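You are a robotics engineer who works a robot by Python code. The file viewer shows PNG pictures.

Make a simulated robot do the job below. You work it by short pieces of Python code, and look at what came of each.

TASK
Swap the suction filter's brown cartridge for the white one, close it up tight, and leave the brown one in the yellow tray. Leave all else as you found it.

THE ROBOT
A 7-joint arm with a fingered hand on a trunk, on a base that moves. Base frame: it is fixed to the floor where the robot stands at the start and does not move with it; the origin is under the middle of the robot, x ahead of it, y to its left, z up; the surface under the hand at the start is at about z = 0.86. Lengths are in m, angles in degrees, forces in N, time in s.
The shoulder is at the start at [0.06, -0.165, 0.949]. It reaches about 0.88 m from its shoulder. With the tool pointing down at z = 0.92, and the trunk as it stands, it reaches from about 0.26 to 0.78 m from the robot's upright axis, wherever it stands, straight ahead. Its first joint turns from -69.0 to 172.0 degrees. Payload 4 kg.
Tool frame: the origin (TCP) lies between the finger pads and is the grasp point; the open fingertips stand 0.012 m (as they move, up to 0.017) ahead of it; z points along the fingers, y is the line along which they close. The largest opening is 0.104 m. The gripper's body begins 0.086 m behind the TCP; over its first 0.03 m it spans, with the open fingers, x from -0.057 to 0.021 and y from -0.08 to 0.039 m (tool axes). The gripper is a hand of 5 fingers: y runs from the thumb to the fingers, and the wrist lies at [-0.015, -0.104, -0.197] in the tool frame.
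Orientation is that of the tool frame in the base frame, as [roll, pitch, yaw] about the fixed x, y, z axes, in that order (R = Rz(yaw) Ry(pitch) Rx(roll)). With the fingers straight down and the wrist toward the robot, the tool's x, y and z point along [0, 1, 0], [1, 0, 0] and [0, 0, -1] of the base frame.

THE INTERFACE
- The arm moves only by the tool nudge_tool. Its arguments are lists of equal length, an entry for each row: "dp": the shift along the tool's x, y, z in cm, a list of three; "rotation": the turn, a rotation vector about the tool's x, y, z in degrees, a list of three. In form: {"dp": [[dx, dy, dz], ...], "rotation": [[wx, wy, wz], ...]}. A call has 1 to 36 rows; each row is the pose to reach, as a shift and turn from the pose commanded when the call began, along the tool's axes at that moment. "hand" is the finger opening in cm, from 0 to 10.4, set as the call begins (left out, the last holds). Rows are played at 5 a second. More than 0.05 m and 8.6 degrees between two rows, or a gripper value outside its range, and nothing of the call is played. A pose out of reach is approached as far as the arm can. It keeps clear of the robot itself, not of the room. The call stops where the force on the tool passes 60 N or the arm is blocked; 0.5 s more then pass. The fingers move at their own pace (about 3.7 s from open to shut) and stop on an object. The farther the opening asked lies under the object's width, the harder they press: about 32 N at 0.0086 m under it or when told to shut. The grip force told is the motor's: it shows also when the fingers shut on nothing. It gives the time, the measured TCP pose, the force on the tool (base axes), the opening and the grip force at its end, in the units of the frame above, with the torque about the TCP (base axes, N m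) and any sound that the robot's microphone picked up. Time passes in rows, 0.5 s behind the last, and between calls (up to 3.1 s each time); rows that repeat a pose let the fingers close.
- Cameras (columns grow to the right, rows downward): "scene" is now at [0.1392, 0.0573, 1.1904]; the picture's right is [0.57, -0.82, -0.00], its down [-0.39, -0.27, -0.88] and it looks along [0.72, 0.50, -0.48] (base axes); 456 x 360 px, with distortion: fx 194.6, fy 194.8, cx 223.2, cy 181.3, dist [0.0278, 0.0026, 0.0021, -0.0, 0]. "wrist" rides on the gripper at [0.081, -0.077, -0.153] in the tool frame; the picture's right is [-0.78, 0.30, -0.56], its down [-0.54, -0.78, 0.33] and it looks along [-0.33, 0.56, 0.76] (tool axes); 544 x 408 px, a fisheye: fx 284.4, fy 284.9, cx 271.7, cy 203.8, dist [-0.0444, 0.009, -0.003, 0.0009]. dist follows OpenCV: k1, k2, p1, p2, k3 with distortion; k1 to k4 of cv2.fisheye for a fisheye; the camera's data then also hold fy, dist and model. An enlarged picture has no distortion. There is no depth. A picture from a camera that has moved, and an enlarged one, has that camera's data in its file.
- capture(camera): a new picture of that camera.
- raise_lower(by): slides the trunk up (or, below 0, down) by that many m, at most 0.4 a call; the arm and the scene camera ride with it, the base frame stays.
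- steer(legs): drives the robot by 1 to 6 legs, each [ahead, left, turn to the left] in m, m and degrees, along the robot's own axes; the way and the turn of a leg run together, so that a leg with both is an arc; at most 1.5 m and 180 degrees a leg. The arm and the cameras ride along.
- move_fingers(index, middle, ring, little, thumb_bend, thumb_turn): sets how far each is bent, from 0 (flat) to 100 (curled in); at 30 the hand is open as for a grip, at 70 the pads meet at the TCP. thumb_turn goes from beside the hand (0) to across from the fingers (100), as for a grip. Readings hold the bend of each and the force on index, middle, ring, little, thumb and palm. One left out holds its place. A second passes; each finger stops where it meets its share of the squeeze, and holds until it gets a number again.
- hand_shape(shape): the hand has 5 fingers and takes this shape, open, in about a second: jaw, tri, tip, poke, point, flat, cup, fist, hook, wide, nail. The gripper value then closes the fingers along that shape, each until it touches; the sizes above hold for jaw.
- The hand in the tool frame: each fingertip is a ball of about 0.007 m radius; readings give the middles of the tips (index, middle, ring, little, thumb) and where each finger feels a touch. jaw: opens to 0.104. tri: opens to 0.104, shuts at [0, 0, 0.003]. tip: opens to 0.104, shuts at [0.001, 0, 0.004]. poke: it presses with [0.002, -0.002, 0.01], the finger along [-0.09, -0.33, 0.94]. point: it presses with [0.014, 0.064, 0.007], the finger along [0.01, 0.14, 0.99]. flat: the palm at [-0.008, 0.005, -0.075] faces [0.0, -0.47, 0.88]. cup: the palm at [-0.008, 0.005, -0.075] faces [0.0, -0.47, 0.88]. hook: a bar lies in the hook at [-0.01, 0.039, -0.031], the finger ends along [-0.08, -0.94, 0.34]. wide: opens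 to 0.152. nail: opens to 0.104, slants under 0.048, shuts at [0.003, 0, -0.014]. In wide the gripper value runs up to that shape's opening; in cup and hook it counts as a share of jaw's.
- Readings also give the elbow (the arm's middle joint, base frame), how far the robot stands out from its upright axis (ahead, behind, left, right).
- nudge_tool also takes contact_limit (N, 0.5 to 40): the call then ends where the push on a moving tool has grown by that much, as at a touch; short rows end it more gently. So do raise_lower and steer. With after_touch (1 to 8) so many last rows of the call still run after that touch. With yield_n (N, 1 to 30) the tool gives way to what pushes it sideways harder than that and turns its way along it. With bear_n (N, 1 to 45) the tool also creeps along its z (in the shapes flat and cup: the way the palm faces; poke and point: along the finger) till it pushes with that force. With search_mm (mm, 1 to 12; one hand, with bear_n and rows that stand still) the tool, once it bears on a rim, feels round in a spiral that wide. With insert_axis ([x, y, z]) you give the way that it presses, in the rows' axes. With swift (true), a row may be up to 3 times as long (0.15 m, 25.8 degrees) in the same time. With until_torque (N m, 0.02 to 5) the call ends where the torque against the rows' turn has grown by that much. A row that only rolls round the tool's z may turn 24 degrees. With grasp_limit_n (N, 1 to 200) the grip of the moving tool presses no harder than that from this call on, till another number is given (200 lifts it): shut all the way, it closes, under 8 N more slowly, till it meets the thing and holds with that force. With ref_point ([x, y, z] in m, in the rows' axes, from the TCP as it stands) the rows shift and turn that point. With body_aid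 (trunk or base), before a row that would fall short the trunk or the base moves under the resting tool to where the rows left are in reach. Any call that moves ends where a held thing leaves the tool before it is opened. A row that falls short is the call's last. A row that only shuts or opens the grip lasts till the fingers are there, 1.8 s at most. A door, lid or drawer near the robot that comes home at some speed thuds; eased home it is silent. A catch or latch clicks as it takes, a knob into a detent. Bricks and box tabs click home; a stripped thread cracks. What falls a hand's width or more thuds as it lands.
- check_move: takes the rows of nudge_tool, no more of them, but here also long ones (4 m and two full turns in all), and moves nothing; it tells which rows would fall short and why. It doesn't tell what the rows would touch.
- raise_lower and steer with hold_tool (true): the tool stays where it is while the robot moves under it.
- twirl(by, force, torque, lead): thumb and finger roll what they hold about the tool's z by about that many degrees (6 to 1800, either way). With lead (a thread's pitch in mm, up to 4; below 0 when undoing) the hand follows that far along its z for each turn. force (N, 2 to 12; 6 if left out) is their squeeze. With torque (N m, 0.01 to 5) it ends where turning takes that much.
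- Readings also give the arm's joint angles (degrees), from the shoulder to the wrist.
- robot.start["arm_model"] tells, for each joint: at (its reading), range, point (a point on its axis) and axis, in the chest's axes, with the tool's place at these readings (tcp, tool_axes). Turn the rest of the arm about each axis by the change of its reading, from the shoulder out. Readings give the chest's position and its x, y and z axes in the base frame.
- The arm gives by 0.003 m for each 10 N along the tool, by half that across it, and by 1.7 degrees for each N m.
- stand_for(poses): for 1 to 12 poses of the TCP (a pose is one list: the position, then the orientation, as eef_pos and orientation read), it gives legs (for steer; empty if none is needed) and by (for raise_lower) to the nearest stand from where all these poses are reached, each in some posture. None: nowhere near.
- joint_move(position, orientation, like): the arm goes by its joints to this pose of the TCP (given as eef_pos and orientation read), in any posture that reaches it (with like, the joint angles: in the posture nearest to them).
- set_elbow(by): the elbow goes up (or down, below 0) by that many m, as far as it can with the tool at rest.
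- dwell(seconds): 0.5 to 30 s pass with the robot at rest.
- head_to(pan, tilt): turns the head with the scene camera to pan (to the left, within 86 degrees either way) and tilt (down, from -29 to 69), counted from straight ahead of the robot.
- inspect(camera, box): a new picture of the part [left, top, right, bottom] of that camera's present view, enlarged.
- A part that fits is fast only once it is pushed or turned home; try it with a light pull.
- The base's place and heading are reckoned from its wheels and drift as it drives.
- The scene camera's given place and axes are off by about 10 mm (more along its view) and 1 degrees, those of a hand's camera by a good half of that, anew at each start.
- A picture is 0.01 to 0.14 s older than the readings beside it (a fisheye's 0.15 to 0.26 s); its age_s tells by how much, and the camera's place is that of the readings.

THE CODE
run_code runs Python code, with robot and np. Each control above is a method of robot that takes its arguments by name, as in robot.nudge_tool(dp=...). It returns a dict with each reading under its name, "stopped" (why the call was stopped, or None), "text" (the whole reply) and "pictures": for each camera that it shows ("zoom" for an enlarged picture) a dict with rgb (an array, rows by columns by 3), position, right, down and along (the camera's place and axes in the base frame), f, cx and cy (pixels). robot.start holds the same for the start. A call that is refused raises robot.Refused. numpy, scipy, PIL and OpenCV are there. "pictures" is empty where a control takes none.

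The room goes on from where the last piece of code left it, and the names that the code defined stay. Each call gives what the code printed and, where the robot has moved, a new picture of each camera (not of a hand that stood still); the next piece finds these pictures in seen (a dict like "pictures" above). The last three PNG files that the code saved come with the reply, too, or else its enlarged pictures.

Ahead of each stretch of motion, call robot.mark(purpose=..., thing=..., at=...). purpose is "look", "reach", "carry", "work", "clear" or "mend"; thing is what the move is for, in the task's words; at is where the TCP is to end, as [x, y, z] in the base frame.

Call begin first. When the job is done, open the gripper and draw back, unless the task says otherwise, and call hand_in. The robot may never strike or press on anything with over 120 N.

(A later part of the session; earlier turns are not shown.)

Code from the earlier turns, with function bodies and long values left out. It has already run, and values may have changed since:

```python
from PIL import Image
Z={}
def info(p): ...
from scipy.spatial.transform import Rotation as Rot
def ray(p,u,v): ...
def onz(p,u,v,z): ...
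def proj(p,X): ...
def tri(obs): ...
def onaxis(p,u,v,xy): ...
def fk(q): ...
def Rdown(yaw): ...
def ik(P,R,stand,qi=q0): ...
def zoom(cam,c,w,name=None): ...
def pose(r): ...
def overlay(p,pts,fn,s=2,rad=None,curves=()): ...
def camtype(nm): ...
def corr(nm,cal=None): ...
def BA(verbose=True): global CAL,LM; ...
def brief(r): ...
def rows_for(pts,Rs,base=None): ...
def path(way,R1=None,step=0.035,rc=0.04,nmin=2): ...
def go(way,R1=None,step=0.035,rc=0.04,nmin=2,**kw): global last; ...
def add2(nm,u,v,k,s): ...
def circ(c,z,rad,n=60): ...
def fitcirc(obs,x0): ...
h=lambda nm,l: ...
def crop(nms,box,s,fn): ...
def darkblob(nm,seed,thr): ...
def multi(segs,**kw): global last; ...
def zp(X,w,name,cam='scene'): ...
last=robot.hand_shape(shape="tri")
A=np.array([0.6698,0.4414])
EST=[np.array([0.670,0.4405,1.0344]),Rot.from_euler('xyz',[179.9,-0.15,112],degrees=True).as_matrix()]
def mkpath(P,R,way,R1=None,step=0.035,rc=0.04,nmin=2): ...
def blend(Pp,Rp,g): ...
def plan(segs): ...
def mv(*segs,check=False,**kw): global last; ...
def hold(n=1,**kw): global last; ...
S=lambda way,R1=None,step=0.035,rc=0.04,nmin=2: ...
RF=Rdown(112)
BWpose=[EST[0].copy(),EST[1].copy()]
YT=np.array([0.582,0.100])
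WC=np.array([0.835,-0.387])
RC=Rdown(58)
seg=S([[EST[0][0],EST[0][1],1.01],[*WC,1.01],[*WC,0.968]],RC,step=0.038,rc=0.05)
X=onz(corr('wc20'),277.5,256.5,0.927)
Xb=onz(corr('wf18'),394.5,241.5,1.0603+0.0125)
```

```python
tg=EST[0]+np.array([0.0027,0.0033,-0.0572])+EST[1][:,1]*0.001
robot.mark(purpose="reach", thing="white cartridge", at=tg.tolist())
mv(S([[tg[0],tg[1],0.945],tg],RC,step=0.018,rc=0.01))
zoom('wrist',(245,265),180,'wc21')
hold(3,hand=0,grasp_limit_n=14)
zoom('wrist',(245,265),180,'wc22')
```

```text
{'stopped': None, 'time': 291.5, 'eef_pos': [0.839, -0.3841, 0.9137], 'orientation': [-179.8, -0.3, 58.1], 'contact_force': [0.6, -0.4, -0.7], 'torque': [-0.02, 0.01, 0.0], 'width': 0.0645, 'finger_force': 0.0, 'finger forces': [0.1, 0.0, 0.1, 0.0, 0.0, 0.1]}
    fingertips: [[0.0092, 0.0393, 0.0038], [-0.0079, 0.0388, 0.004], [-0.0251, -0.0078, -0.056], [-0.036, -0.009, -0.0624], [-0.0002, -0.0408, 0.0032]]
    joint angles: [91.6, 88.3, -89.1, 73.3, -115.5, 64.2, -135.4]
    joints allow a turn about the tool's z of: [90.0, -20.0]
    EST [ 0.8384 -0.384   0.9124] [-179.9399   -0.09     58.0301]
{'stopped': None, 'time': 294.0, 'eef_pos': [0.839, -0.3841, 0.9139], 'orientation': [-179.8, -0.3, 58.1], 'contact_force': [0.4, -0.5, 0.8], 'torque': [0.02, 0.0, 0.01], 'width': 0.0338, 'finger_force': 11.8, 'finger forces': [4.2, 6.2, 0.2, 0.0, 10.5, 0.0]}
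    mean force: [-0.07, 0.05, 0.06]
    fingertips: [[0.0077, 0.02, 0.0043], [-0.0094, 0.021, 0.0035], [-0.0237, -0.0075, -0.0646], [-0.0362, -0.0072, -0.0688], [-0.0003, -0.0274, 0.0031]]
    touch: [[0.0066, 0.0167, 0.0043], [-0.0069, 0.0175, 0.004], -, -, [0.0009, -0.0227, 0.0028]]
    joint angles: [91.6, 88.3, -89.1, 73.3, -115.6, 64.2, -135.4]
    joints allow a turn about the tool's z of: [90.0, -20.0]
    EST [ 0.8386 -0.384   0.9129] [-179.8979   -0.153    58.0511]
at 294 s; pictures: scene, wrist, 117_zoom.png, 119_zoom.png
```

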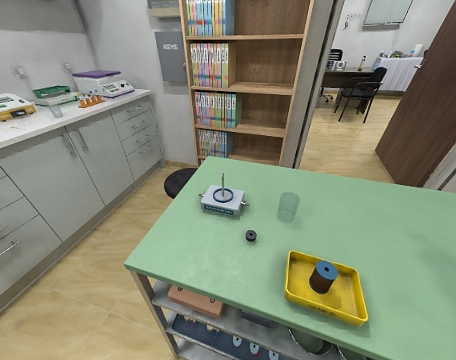

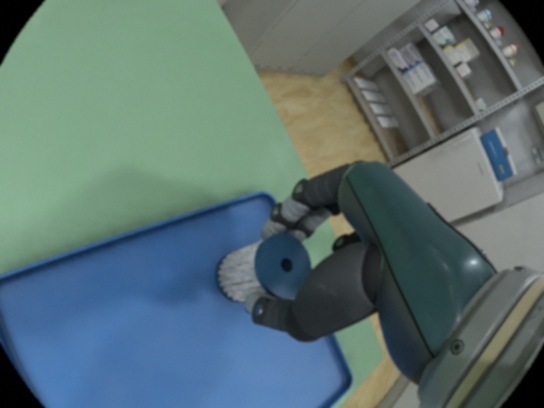

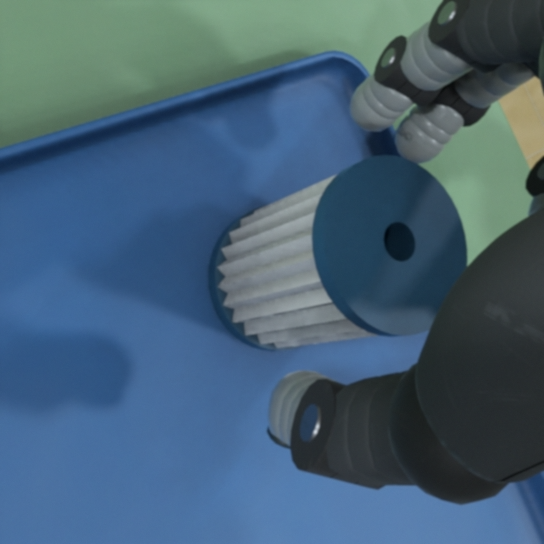

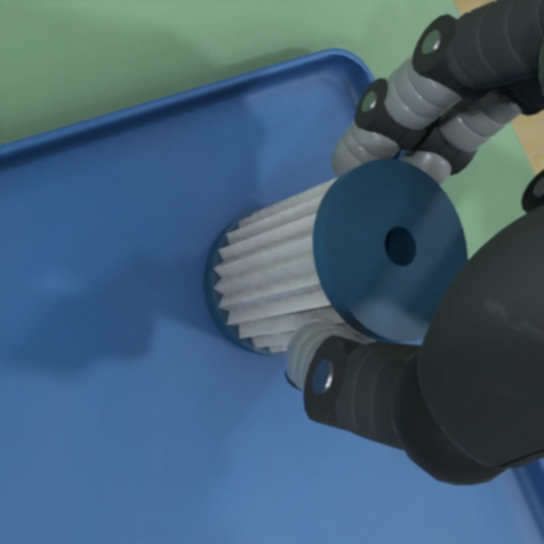

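```python
robot.mark(purpose="carry", thing="white cartridge", at=[*A,0.949])
seg=S([[EST[0][0],EST[0][1],1.06],[0.6702,0.4422,1.075],[0.6702,0.4422,1.058]],RF,step=0.04,rc=0.1)
mv(seg,check=True)
mv(seg)
zp([*A,0.98],90,'f23');zoom('wrist',(245,265),180,'wf23')
Image.fromarray(np.hstack([Z['wf18']['rgb'],Z['wf23']['rgb']])).save('c.png')
crop(['f18','f23'],(160,0,300,330),3,'b.png')
```

```text
32 rows every row is in reach
fingertips at the last pose, as now bent (base frame): [[0.688, 0.458, 1.053], [0.694, 0.442, 1.053], [0.674, 0.418, 1.121], [0.678, 0.407, 1.126], [0.645, 0.433, 1.054]]
{'stopped': None, 'time': 301.6, 'eef_pos': [0.6713, 0.4431, 1.0569], 'orientation': [-179.9, 0.1, 111.5], 'contact_force': [0.2, 1.0, -0.2], 'torque': [0.03, 0.0, 0.0], 'width': 0.0327, 'finger_force': 14.2, 'finger forces': [5.1, 8.5, 0.0, 0.0, 13.5, 0.0]}
    fingertips: [[0.0097, 0.0207, 0.0037], [-0.0088, 0.0213, 0.003], [-0.0254, -0.0048, -0.0651], [-0.037, -0.0057, -0.0708], [-0.0002, -0.03, 0.0028]]
    touch: [[0.0059, 0.0178, 0.0035], [-0.0069, 0.0165, 0.0032], -, -, [-0.0009, -0.0235, 0.0034]]
    joint angles: [104.6, 1.7, -83.5, 68.6, -113.3, 87.6, -113.2]
    joints allow a turn about the tool's z of: [50.0, -50.0]
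    EST [0.6707 0.4426 1.0575] [-179.9499    0.0499  111.75  ]
at 302 s; pictures: scene, wrist, c.png, b.png
```

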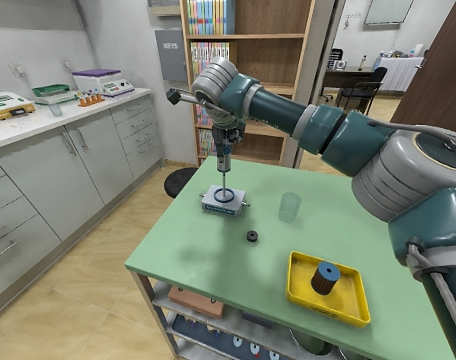

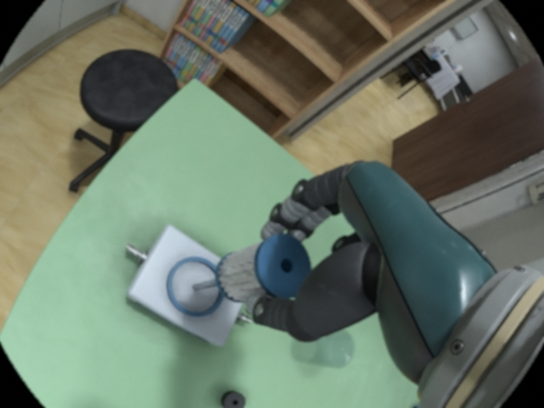

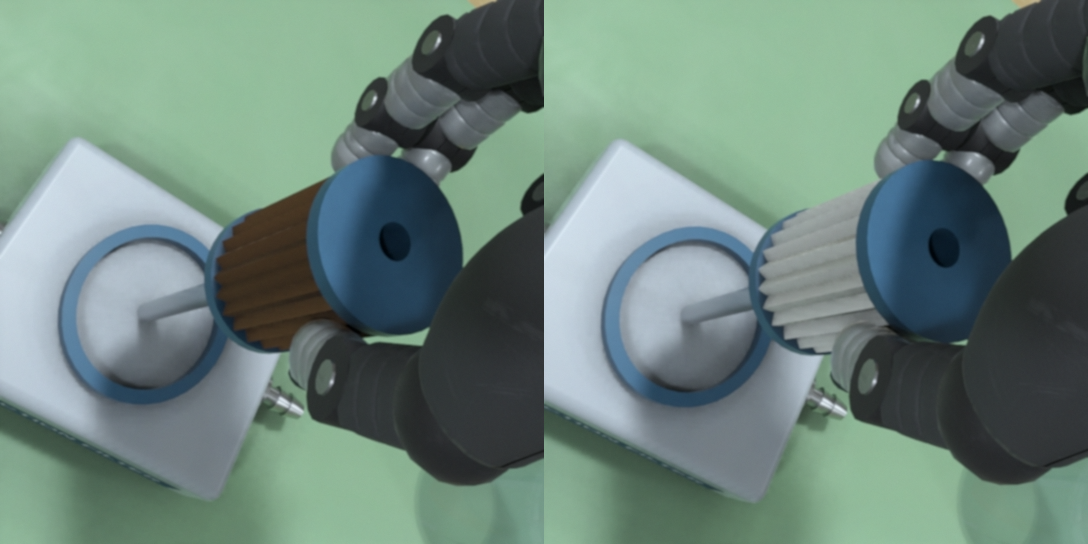

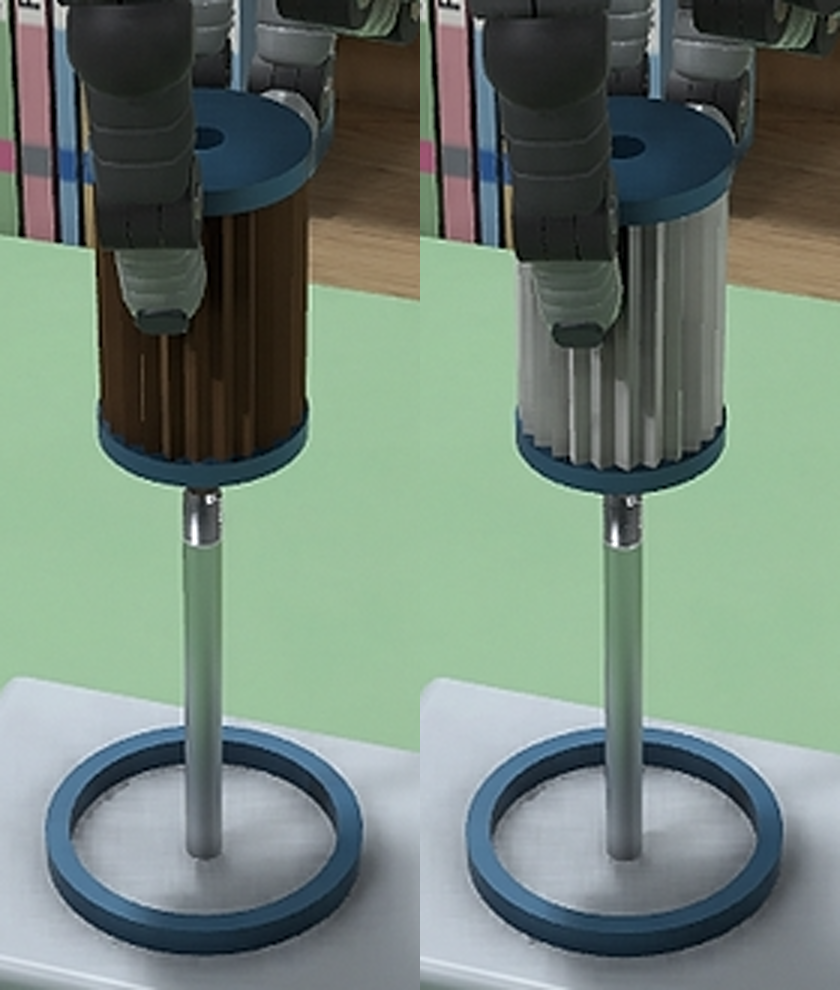

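```python
x,y=EST[0][0]+0.0003,EST[0][1]-0.0002
mv(S([[x,y,1.05],[x,y,0.942]],step=0.005,rc=0.003),contact_limit=4)
zp([*A,0.95],70,'f24');zoom('wrist',(245,265),180,'wf24')
```

```text
{'stopped': "stopped in row 30: the force on the tool changed by as much as was asked; the commanded pose now lies on the row's line, as far along as the tool got", 'time': 308.0, 'eef_pos': [0.672, 0.4427, 0.947], 'orientation': [-179.7, 0.1, 112.1], 'contact_force': [0.1, 0.3, 2.2], 'torque': [0.01, 0.02, 0.0], 'width': 0.0327, 'finger_force': 14.3, 'finger forces': [5.5, 9.0, 0.0, 0.0, 13.4, 0.1]}
    fingertips: [[0.0097, 0.0207, 0.0037], [-0.0088, 0.0213, 0.003], [-0.0254, -0.0048, -0.0651], [-0.037, -0.0057, -0.0708], [-0.0002, -0.03, 0.0028]]
    touch: [[0.0058, 0.0168, 0.0045], [-0.007, 0.017, 0.003], -, -, [-0.0003, -0.0233, 0.0033]]
    joint angles: [94.8, 3.8, -88.8, 74.9, -121.1, 81.3, -106.6]
    joints allow a turn about the tool's z of: [60.0, -50.0]
    stopped in row 30: the force on the tool changed by as much as was asked; the commanded pose now lies on the row's line, as far along as the tool got
    EST [0.6713 0.4425 0.947 ] [-179.875     0.0651  111.855 ]
at 308 s; pictures: scene, wrist, 129_zoom.png, 130_zoom.png
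```

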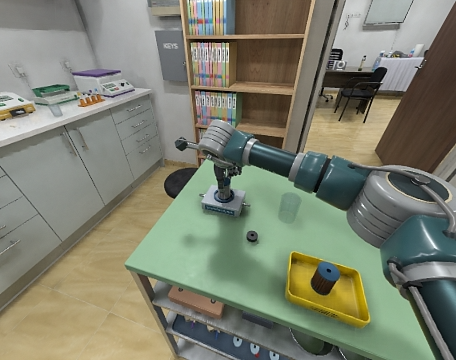

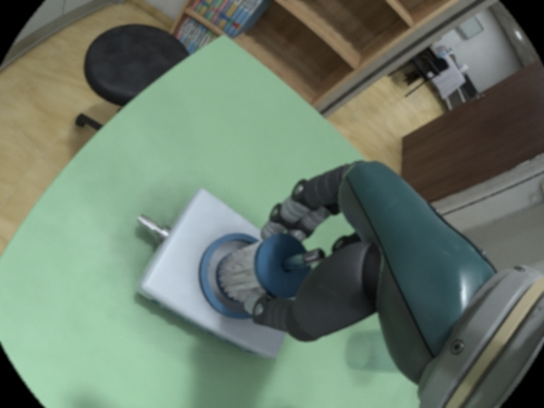

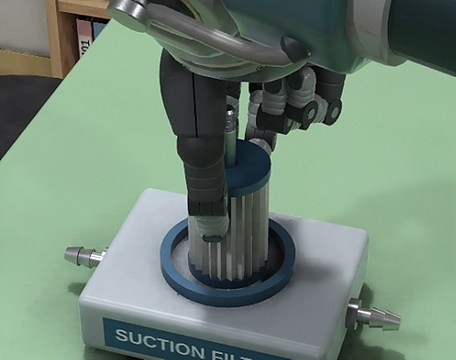

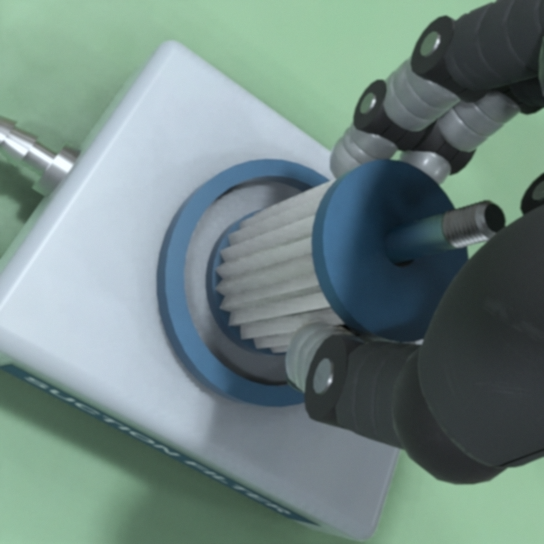

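```python
robot.mark(purpose="clear", thing="white cartridge", at=[*A,1.03])
hold(1,hand=7.4)
bp=BWpose[0]
robot.mark(purpose="reach", thing="suction filter's clear bowl", at=bp.tolist())
mv(S([[EST[0][0],EST[0][1],1.055],[bp[0],bp[1],1.03],[bp[0],bp[1],0.929]],RF,step=0.03,rc=0.045))
zp([*A,0.945],50,'f25');zoom('wrist',(245,265),200,'wb25')
Image.fromarray(np.hstack([Z['wb16']['rgb'],Z['wb25']['rgb']])).save('c.png')
Image.fromarray(np.hstack([Z['f15']['rgb'],Z['f25']['rgb']])).save('b.png')
```

```text
{'stopped': None, 'time': 309.7, 'eef_pos': [0.6713, 0.4426, 0.9461], 'orientation': [-179.7, 0.1, 112.1], 'contact_force': [0.0, 0.4, 0.5], 'torque': [-0.02, -0.03, 0.01], 'width': 0.0758, 'finger_force': 0.1, 'finger forces': [0.0, 0.0, 0.0, 0.1, 0.0, 0.1]}
    mean force: [0.35, -0.02, 0.72]
    fingertips: [[0.0089, 0.0445, 0.0036], [-0.0087, 0.0438, 0.0046], [-0.0248, -0.0067, -0.0576], [-0.0374, -0.0082, -0.0617], [0.0002, -0.0449, 0.0027]]
    joint angles: [94.8, 3.9, -88.9, 75.0, -121.1, 81.3, -106.5]
    joints allow a turn about the tool's z of: [60.0, -50.0]
    EST [0.6713 0.4425 0.9467] [-179.8225    0.0756  111.9285]
{'stopped': None, 'time': 313.7, 'eef_pos': [0.743, 0.2444, 0.9285], 'orientation': [179.8, -0.1, 112.2], 'contact_force': [-0.7, 0.0, -0.4], 'torque': [0.0, 0.01, 0.0], 'width': 0.0758, 'finger_force': 0.1, 'finger forces': [0.0, 0.0, 0.0, 0.0, 0.1, 0.1]}
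    fingertips: [[0.0089, 0.0445, 0.0036], [-0.0087, 0.0438, 0.0046], [-0.0251, -0.0072, -0.0545], [-0.0374, -0.0082, -0.0617], [0.0002, -0.0449, 0.0027]]
    joint angles: [91.8, 37.1, -87.8, 99.2, -121.8, 76.2, -114.3]
    joints allow a turn about the tool's z of: [140.0, -40.0]
    EST [0.7424 0.2446 0.9287] [179.9     -0.0501 112.1   ]
at 314 s; pictures: scene, wrist, c.png, b.png
```

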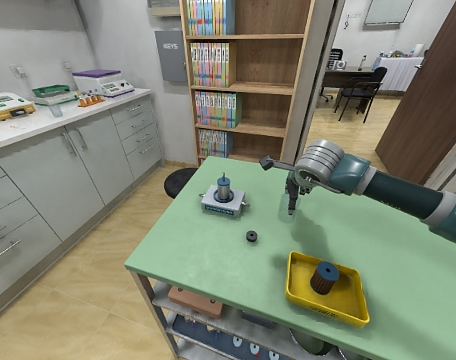

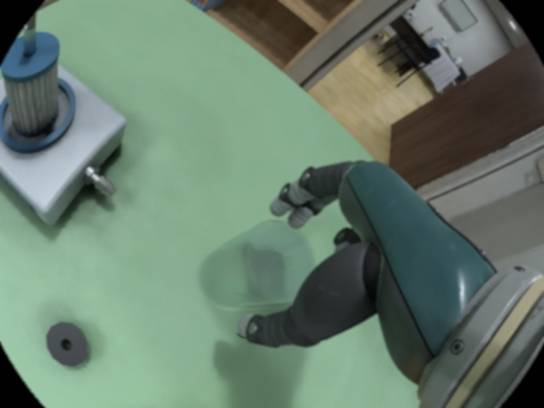

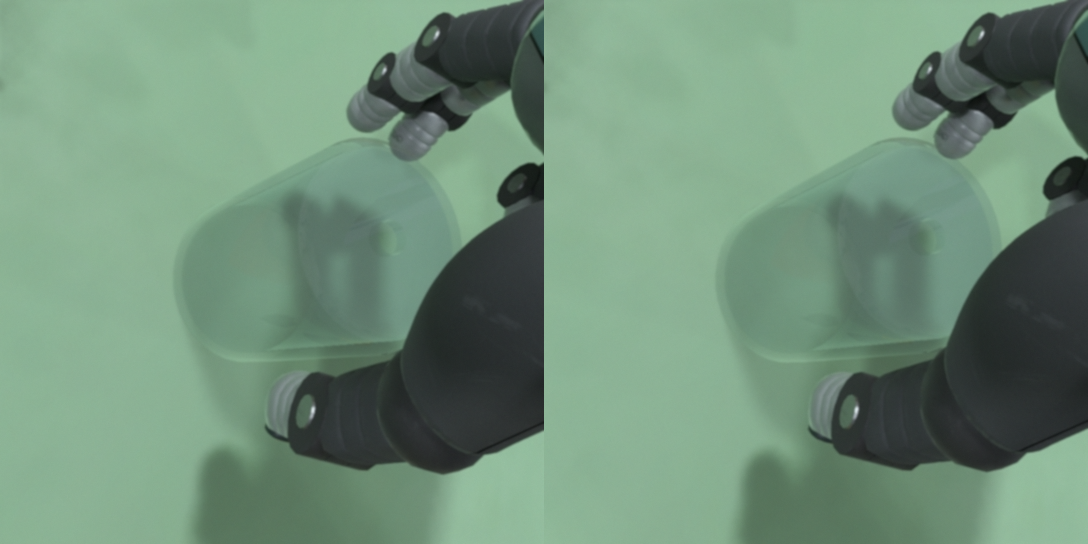

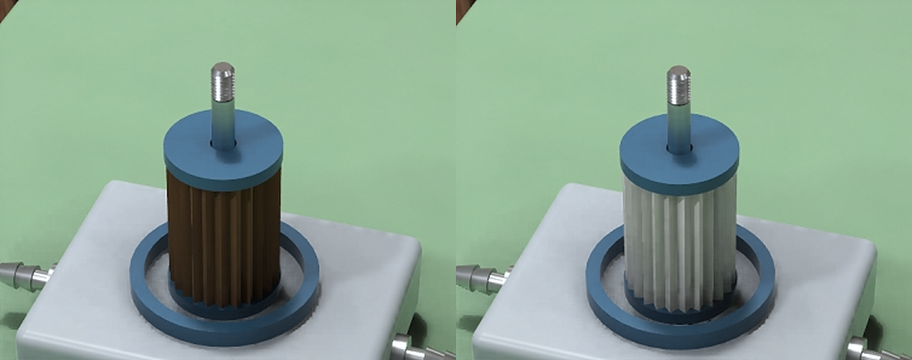

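```python
hold(3,hand=0,grasp_limit_n=12)
assert 0.04<last['width']<0.06
robot.mark(purpose="carry", thing="suction filter's clear bowl", at=[*A,0.966])
mv(S([[EST[0][0],EST[0][1],1.085],[0.6708,0.4421,1.092],[0.6708,0.4421,1.077]],RF,step=0.03,rc=0.08))
zp([*A,0.99],90,'f26');zoom('wrist',(245,265),200,'wf26')
Image.fromarray(np.hstack([Z['wf14']['rgb'],Z['wf26']['rgb']])).save('c.png')
crop(['f14','f26'],(160,0,300,340),3,'b.png')
```

```text
{'stopped': None, 'time': 316.0, 'eef_pos': [0.7431, 0.2446, 0.9287], 'orientation': [179.8, -0.2, 112.2], 'contact_force': [0.4, 0.1, 0.6], 'torque': [0.03, -0.01, -0.02], 'width': 0.049, 'finger_force': 11.6, 'finger forces': [5.8, 6.1, 0.0, 0.0, 11.7, 0.0]}
    mean force: [-0.11, -0.05, -0.02]
    fingertips: [[0.0092, 0.0294, 0.0034], [-0.0086, 0.029, 0.0043], [-0.0247, -0.0061, -0.0632], [-0.0365, -0.0066, -0.0674], [-0.0004, -0.0353, 0.0023]]
    touch: [[0.0077, 0.0252, 0.0047], [-0.0083, 0.0249, 0.0038], -, -, [0.0008, -0.0309, 0.0034]]
    joint angles: [91.8, 37.1, -87.7, 99.2, -121.8, 76.2, -114.3]
    joints allow a turn about the tool's z of: [140.0, -40.0]
    EST [0.7426 0.2446 0.9287] [179.8701  -0.0951 112.1299]
{'stopped': None, 'time': 319.7, 'eef_pos': [0.6709, 0.4426, 1.0796], 'orientation': [179.7, 0.0, 112.0], 'contact_force': [0.5, -0.7, -1.4], 'torque': [-0.03, -0.02, 0.03], 'width': 0.048, 'finger_force': 11.9, 'finger forces': [5.8, 6.3, 0.0, 0.0, 11.9, 0.1]}
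    fingertips: [[0.0092, 0.0294, 0.0034], [-0.0086, 0.029, 0.0043], [-0.0252, -0.0052, -0.0644], [-0.0369, -0.0062, -0.0716], [-0.0004, -0.0353, 0.0023]]
    touch: [[0.0083, 0.0255, 0.0039], [-0.0088, 0.0252, 0.0037], -, -, [-0.0001, -0.0306, 0.0028]]
    joint angles: [106.9, 1.5, -83.3, 67.3, -111.4, 87.6, -114.6]
    joints allow a turn about the tool's z of: [50.0, -50.0]
    EST [0.6708 0.4424 1.0783] [179.85   0.   112.  ]
at 320 s; pictures: scene, wrist, c.png, b.png
```

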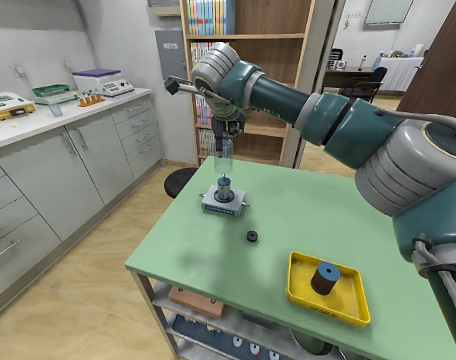

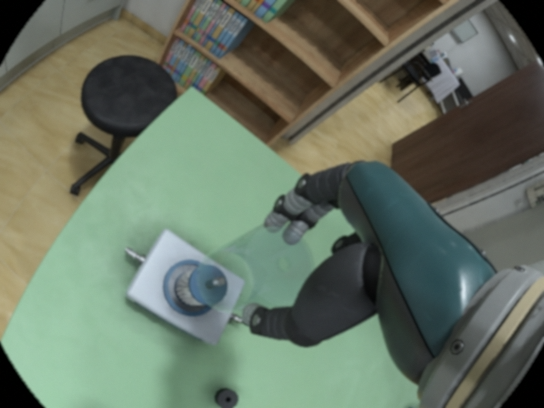

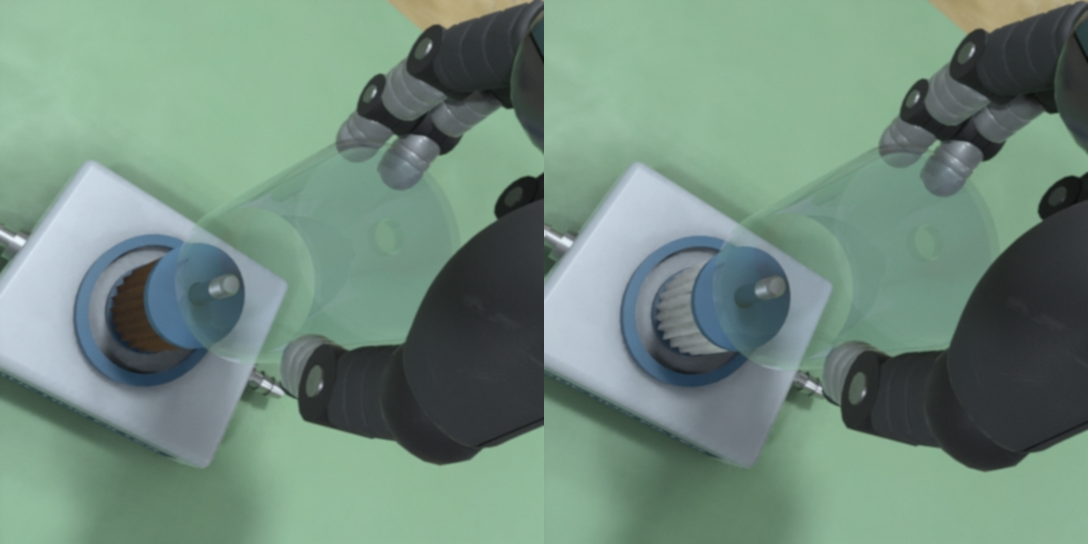

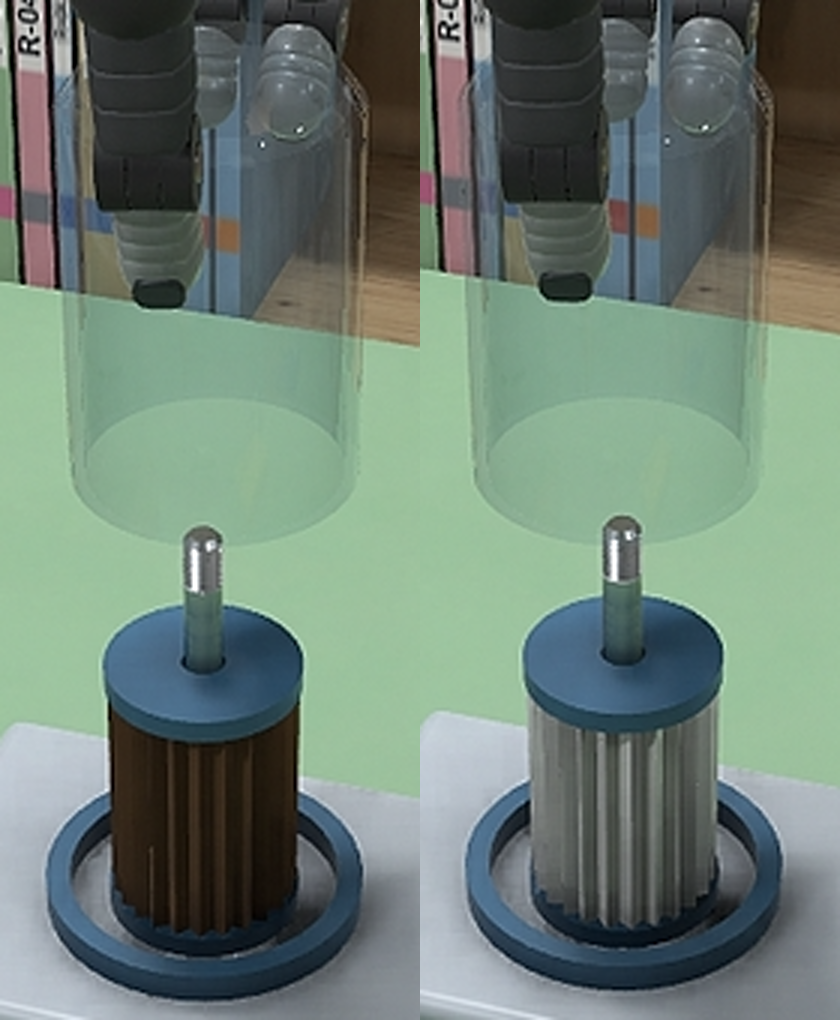

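```python
P,R=pose(last)
st,e=tri([(corr('f26'),160+(622-420)/3-.33,522/3-.33),(corr('wf26'),775.5-544,286)]);print('stud',st,e)
hole=onz(corr('wf26'),927-544,242.5,P[2]+0.0145);print('hole',hole,R.T@(hole-P))
bb=np.array([hole[0],hole[1],P[2]-0.069])
print(onaxis(corr('f26'),160+(617-420)/3-.33,469/3-.33,st[:2]))
overlay(corr('wf26'),[hole,st],'a.png',curves=[circ(bb,bb[2],0.028),circ(hole,hole[2]+.001,0.028),circ(st,st[2]-0.09,0.035)])
overlay(corr('f26'),[hole,st],'b.png',curves=[circ(bb,bb[2],0.028),circ(hole,hole[2]+.001,0.028),circ(st,st[2]-0.09,0.035)])
```

```text
stud [0.6697 0.4412 0.994 ] [array([ 0.7, -0.4]), array([-1.3,  0.1])]
hole [0.6685 0.4421 1.0941] [ 0.0005 -0.0023 -0.0145]
[0.6689 0.4423 1.0065]
at 320 s; pictures: a.png, b.png
```

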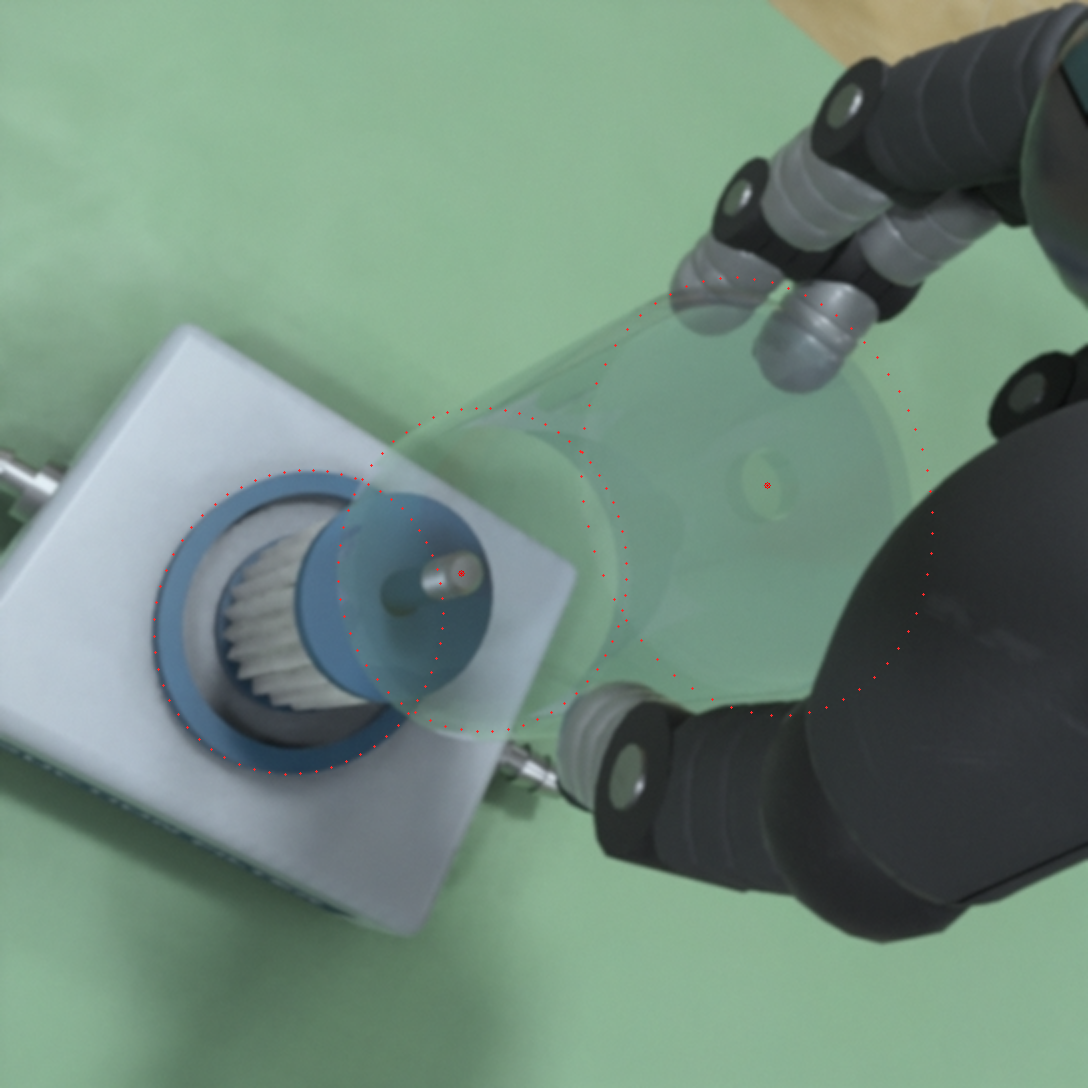

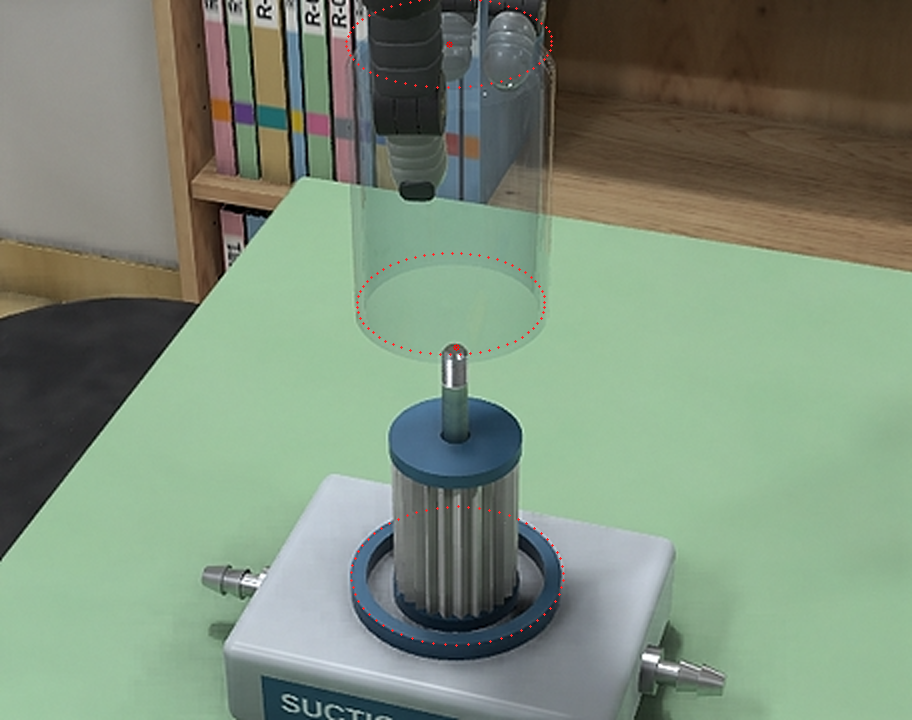

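```python
x,y=EST[0][0]+0.0014,EST[0][1]-0.0006
mv(S([[x,y,1.065],[x,y,0.985]],RF,step=0.012,rc=0.005),contact_limit=4)
zp([*A,0.955],70,'f27');zoom('wrist',(245,265),180,'wf27')
crop(['wf27'],(120,120,500,420),3,'a.png');crop(['f27'],(130,50,330,330),3,'b.png')
```

```text
{'stopped': None, 'time': 323.9, 'eef_pos': [0.6724, 0.4423, 0.9835], 'orientation': [-179.8, 0.0, 112.1], 'contact_force': [0.4, 0.1, -1.9], 'torque': [-0.03, 0.0, 0.02], 'width': 0.048, 'finger_force': 12.4, 'finger forces': [6.0, 5.9, 0.1, 0.0, 11.7, 0.0]}
    fingertips: [[0.0092, 0.0294, 0.0034], [-0.0086, 0.029, 0.0043], [-0.0252, -0.0052, -0.0644], [-0.0369, -0.0062, -0.0716], [0.0005, -0.0375, 0.003]]
    touch: [[0.0081, 0.0249, 0.0039], [-0.0077, 0.0254, 0.0041], -, -, [0.0012, -0.0308, 0.003]]
    joint angles: [98.4, 3.8, -87.7, 73.9, -117.5, 82.8, -108.4]
    joints allow a turn about the tool's z of: [60.0, -50.0]
    EST [0.6723 0.4419 0.9846] [-179.94    0.    112.03]
at 324 s; pictures: scene, wrist, a.png, b.png
```

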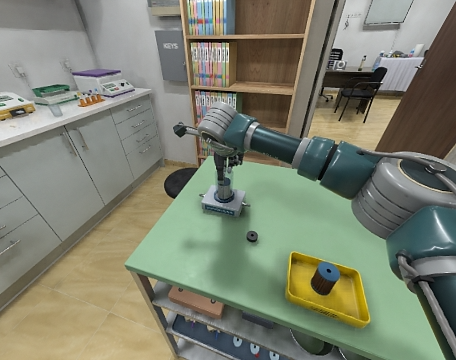

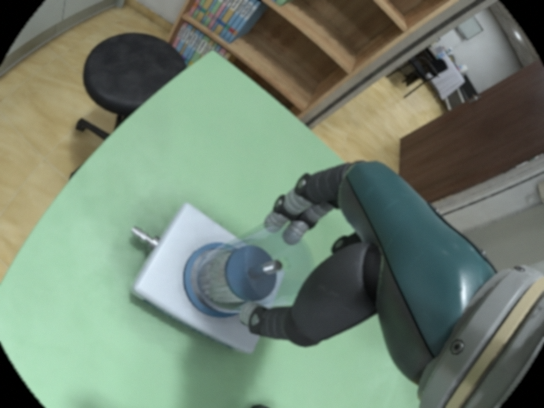

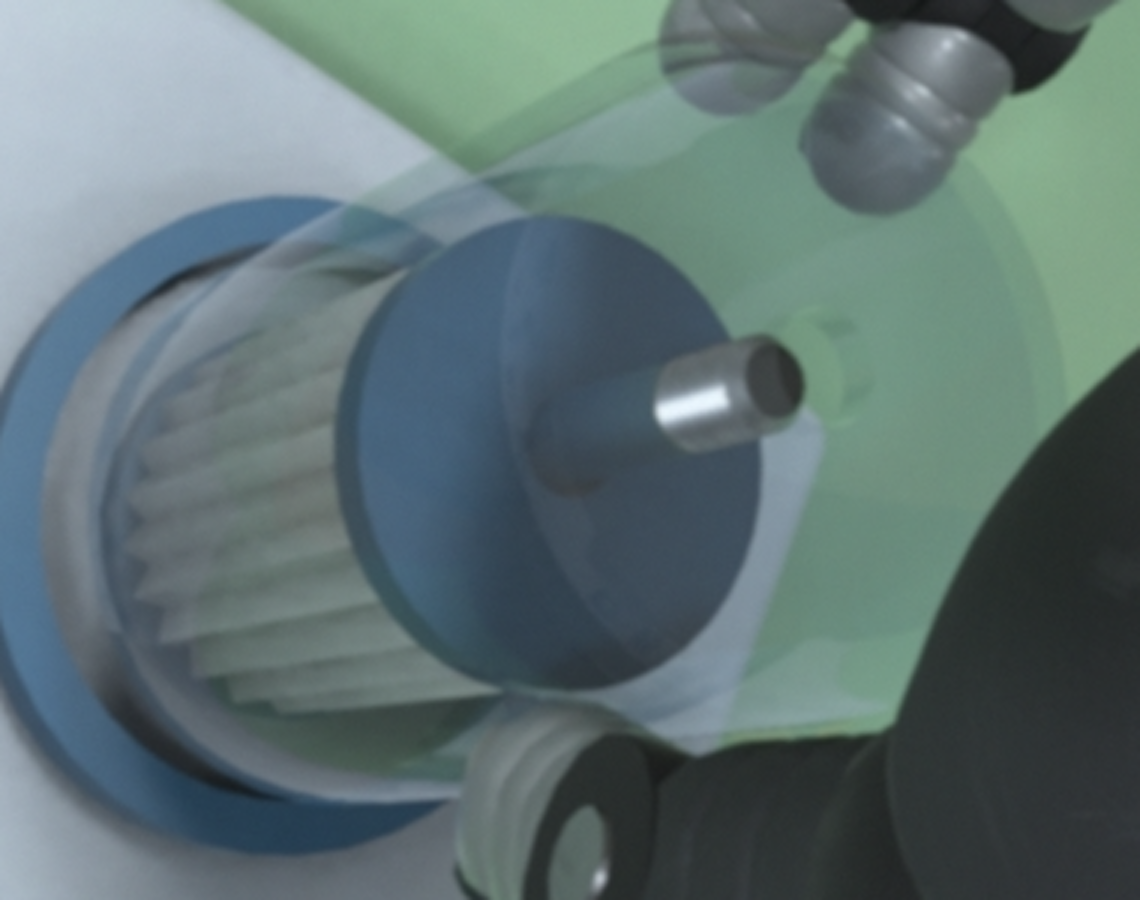

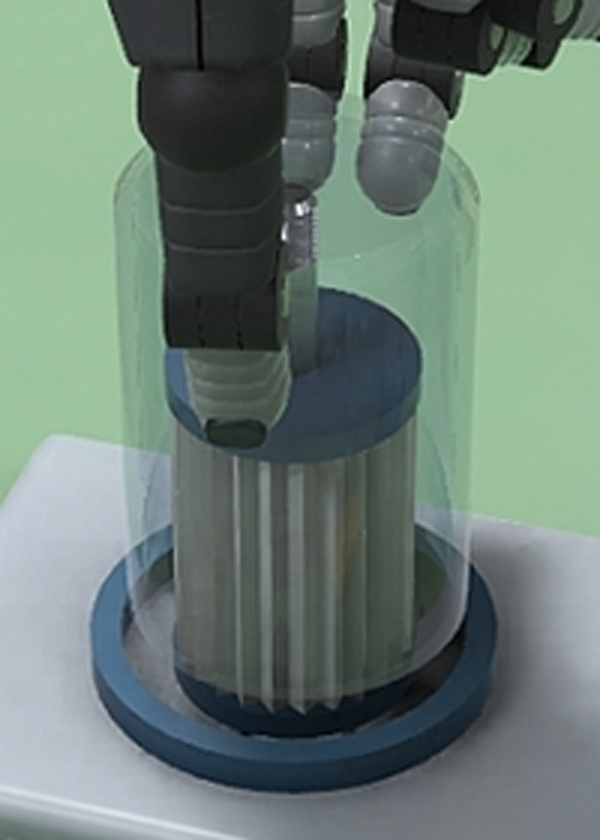

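```python
mv(S([[EST[0][0]-0.0002,EST[0][1]+0.0002,0.960]],step=0.004),contact_limit=4)
zp([*A,0.96],60,'f28');zoom('wrist',(245,265),180,'wf28')
Image.fromarray(np.hstack([Z['wf13']['rgb'],Z['wf28']['rgb']])).save('c.png')
Image.fromarray(np.hstack([Z['f13']['rgb'],Z['f28']['rgb']])).save('b.png')
```

```text
{'stopped': "stopped in row 6: the force on the tool changed by as much as was asked; the commanded pose now lies on the row's line, as far along as the tool got", 'time': 325.6, 'eef_pos': [0.6731, 0.4434, 0.9733], 'orientation': [-179.6, 0.0, 112.0], 'contact_force': [-0.3, 0.2, -1.1], 'torque': [-0.01, -0.01, 0.02], 'width': 0.048, 'finger_force': 11.8, 'finger forces': [5.7, 6.0, 0.0, 0.1, 11.8, 0.1]}
    fingertips: [[0.0091, 0.029, 0.0041], [-0.0086, 0.029, 0.0043], [-0.0252, -0.0052, -0.0644], [-0.0369, -0.0062, -0.0716], [0.0005, -0.0375, 0.003]]
    touch: [[0.0079, 0.0244, 0.0041], [-0.008, 0.0252, 0.0041], -, -, [-0.0003, -0.0317, 0.0032]]
    joint angles: [97.7, 3.7, -88.4, 74.0, -118.1, 82.0, -107.9]
    joints allow a turn about the tool's z of: [60.0, -50.0]
    stopped in row 6: the force on the tool changed by as much as was asked; the commanded pose now lies on the row's line, as far along as the tool got
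    EST [0.6724 0.4425 0.9733] [-179.838    0.     112.021]
at 326 s; pictures: scene, wrist, c.png, b.png
```

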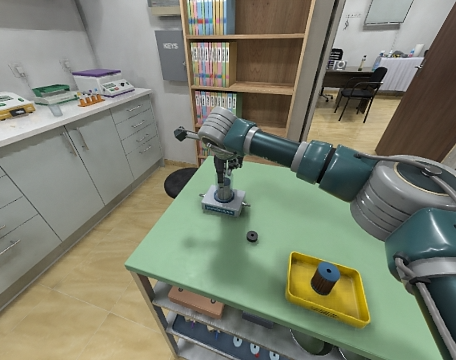

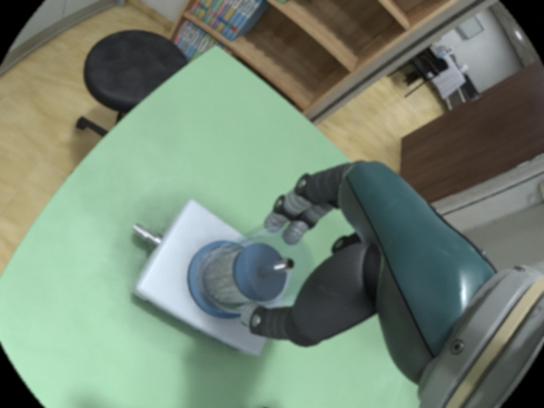

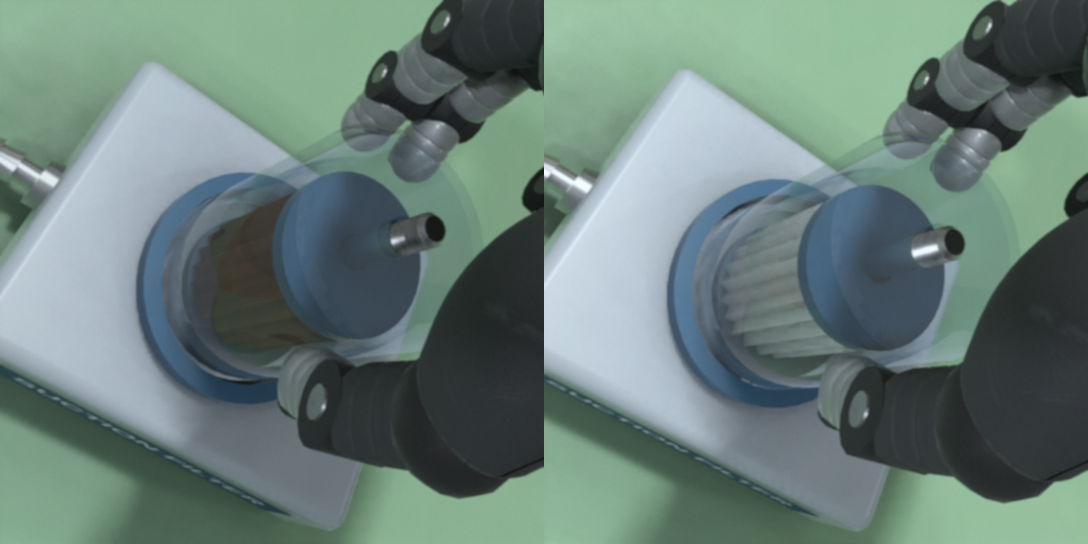

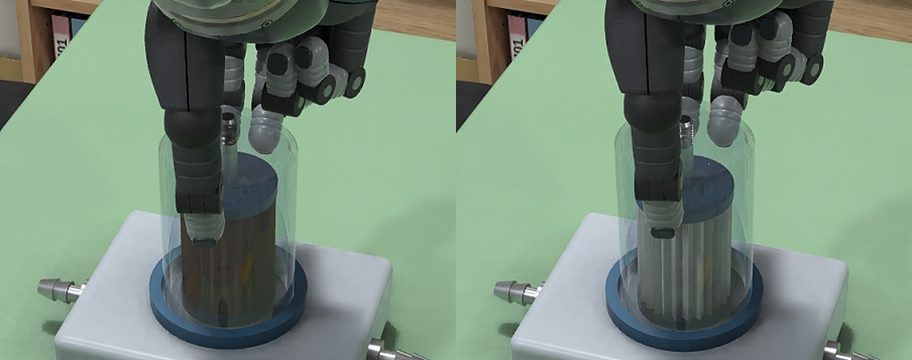

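```python
zoom('wrist',(228,280),110,'wr28');zp([*A,0.905],36,'r28')
crop(['wr28'],(0,0,544,544),2,'a.png');crop(['r28'],(0,0,456,360),2,'b.png')
```

```text
at 326 s; pictures: a.png, b.png
```

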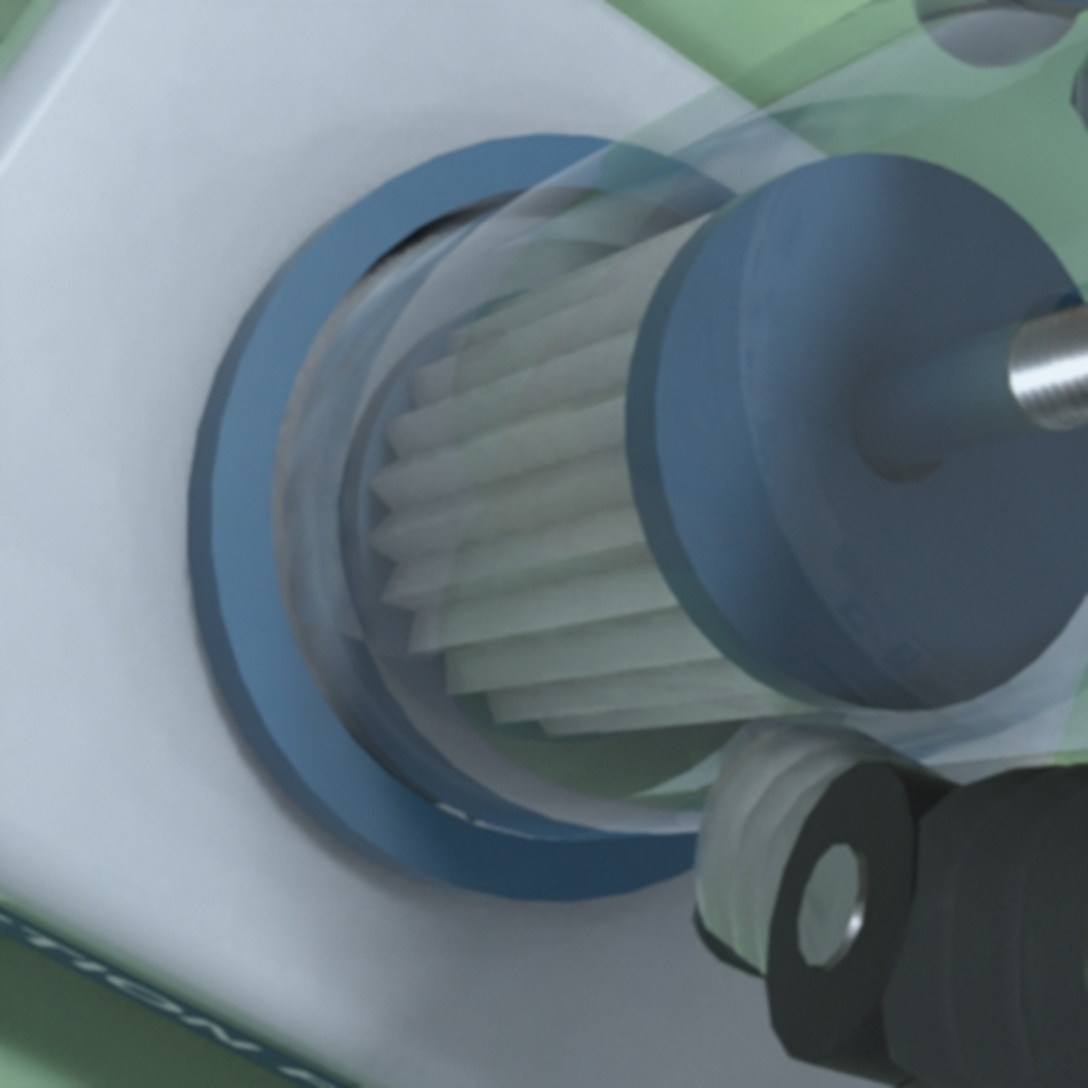

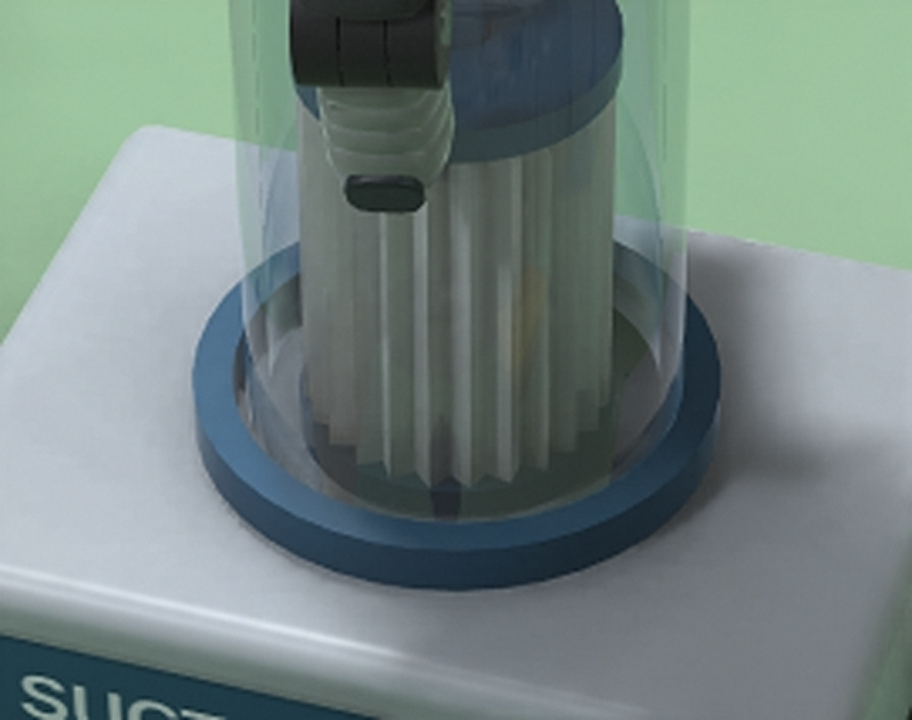

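```python
R1=Rot.from_euler('x',0.6,degrees=True).as_matrix()@EST[1]
p1=EST[0]+[0,0.0007,0.0]
mv(S([p1],R1,nmin=2),S([[p1[0],p1[1],0.960]],R1,step=0.003),contact_limit=4)
zoom('wrist',(228,280),110,'wr29');zp([*A,0.905],36,'r29');zp([*A,0.96],60,'f29')
```

```text
{'stopped': "stopped in row 7: the force on the tool changed by as much as was asked; the commanded pose now lies on the row's line, as far along as the tool got", 'time': 327.6, 'eef_pos': [0.6717, 0.4418, 0.967], 'orientation': [179.9, -0.2, 112.0], 'contact_force': [-0.4, -0.3, 1.9], 'torque': [-0.01, -0.04, 0.01], 'width': 0.0482, 'finger_force': 11.7, 'finger forces': [5.9, 6.1, 0.0, 0.0, 11.8, 0.0]}
    fingertips: [[0.0091, 0.029, 0.0041], [-0.0086, 0.029, 0.0043], [-0.0252, -0.0052, -0.0644], [-0.0369, -0.0062, -0.0716], [0.0005, -0.0375, 0.003]]
    touch: [[0.0076, 0.0257, 0.0035], [-0.0087, 0.0241, 0.0043], -, -, [0.0003, -0.0321, 0.0033]]
    joint angles: [97.2, 4.0, -88.9, 75.0, -119.0, 81.5, -106.8]
    joints allow a turn about the tool's z of: [60.0, -50.0]
    stopped in row 7: the force on the tool changed by as much as was asked; the commanded pose now lies on the row's line, as far along as the tool got
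    EST [0.6722 0.4428 0.967 ] [179.9259  -0.4494 112.0155]
at 328 s; pictures: scene, wrist, 158_zoom.png, 160_zoom.png, 162_zoom.png
```

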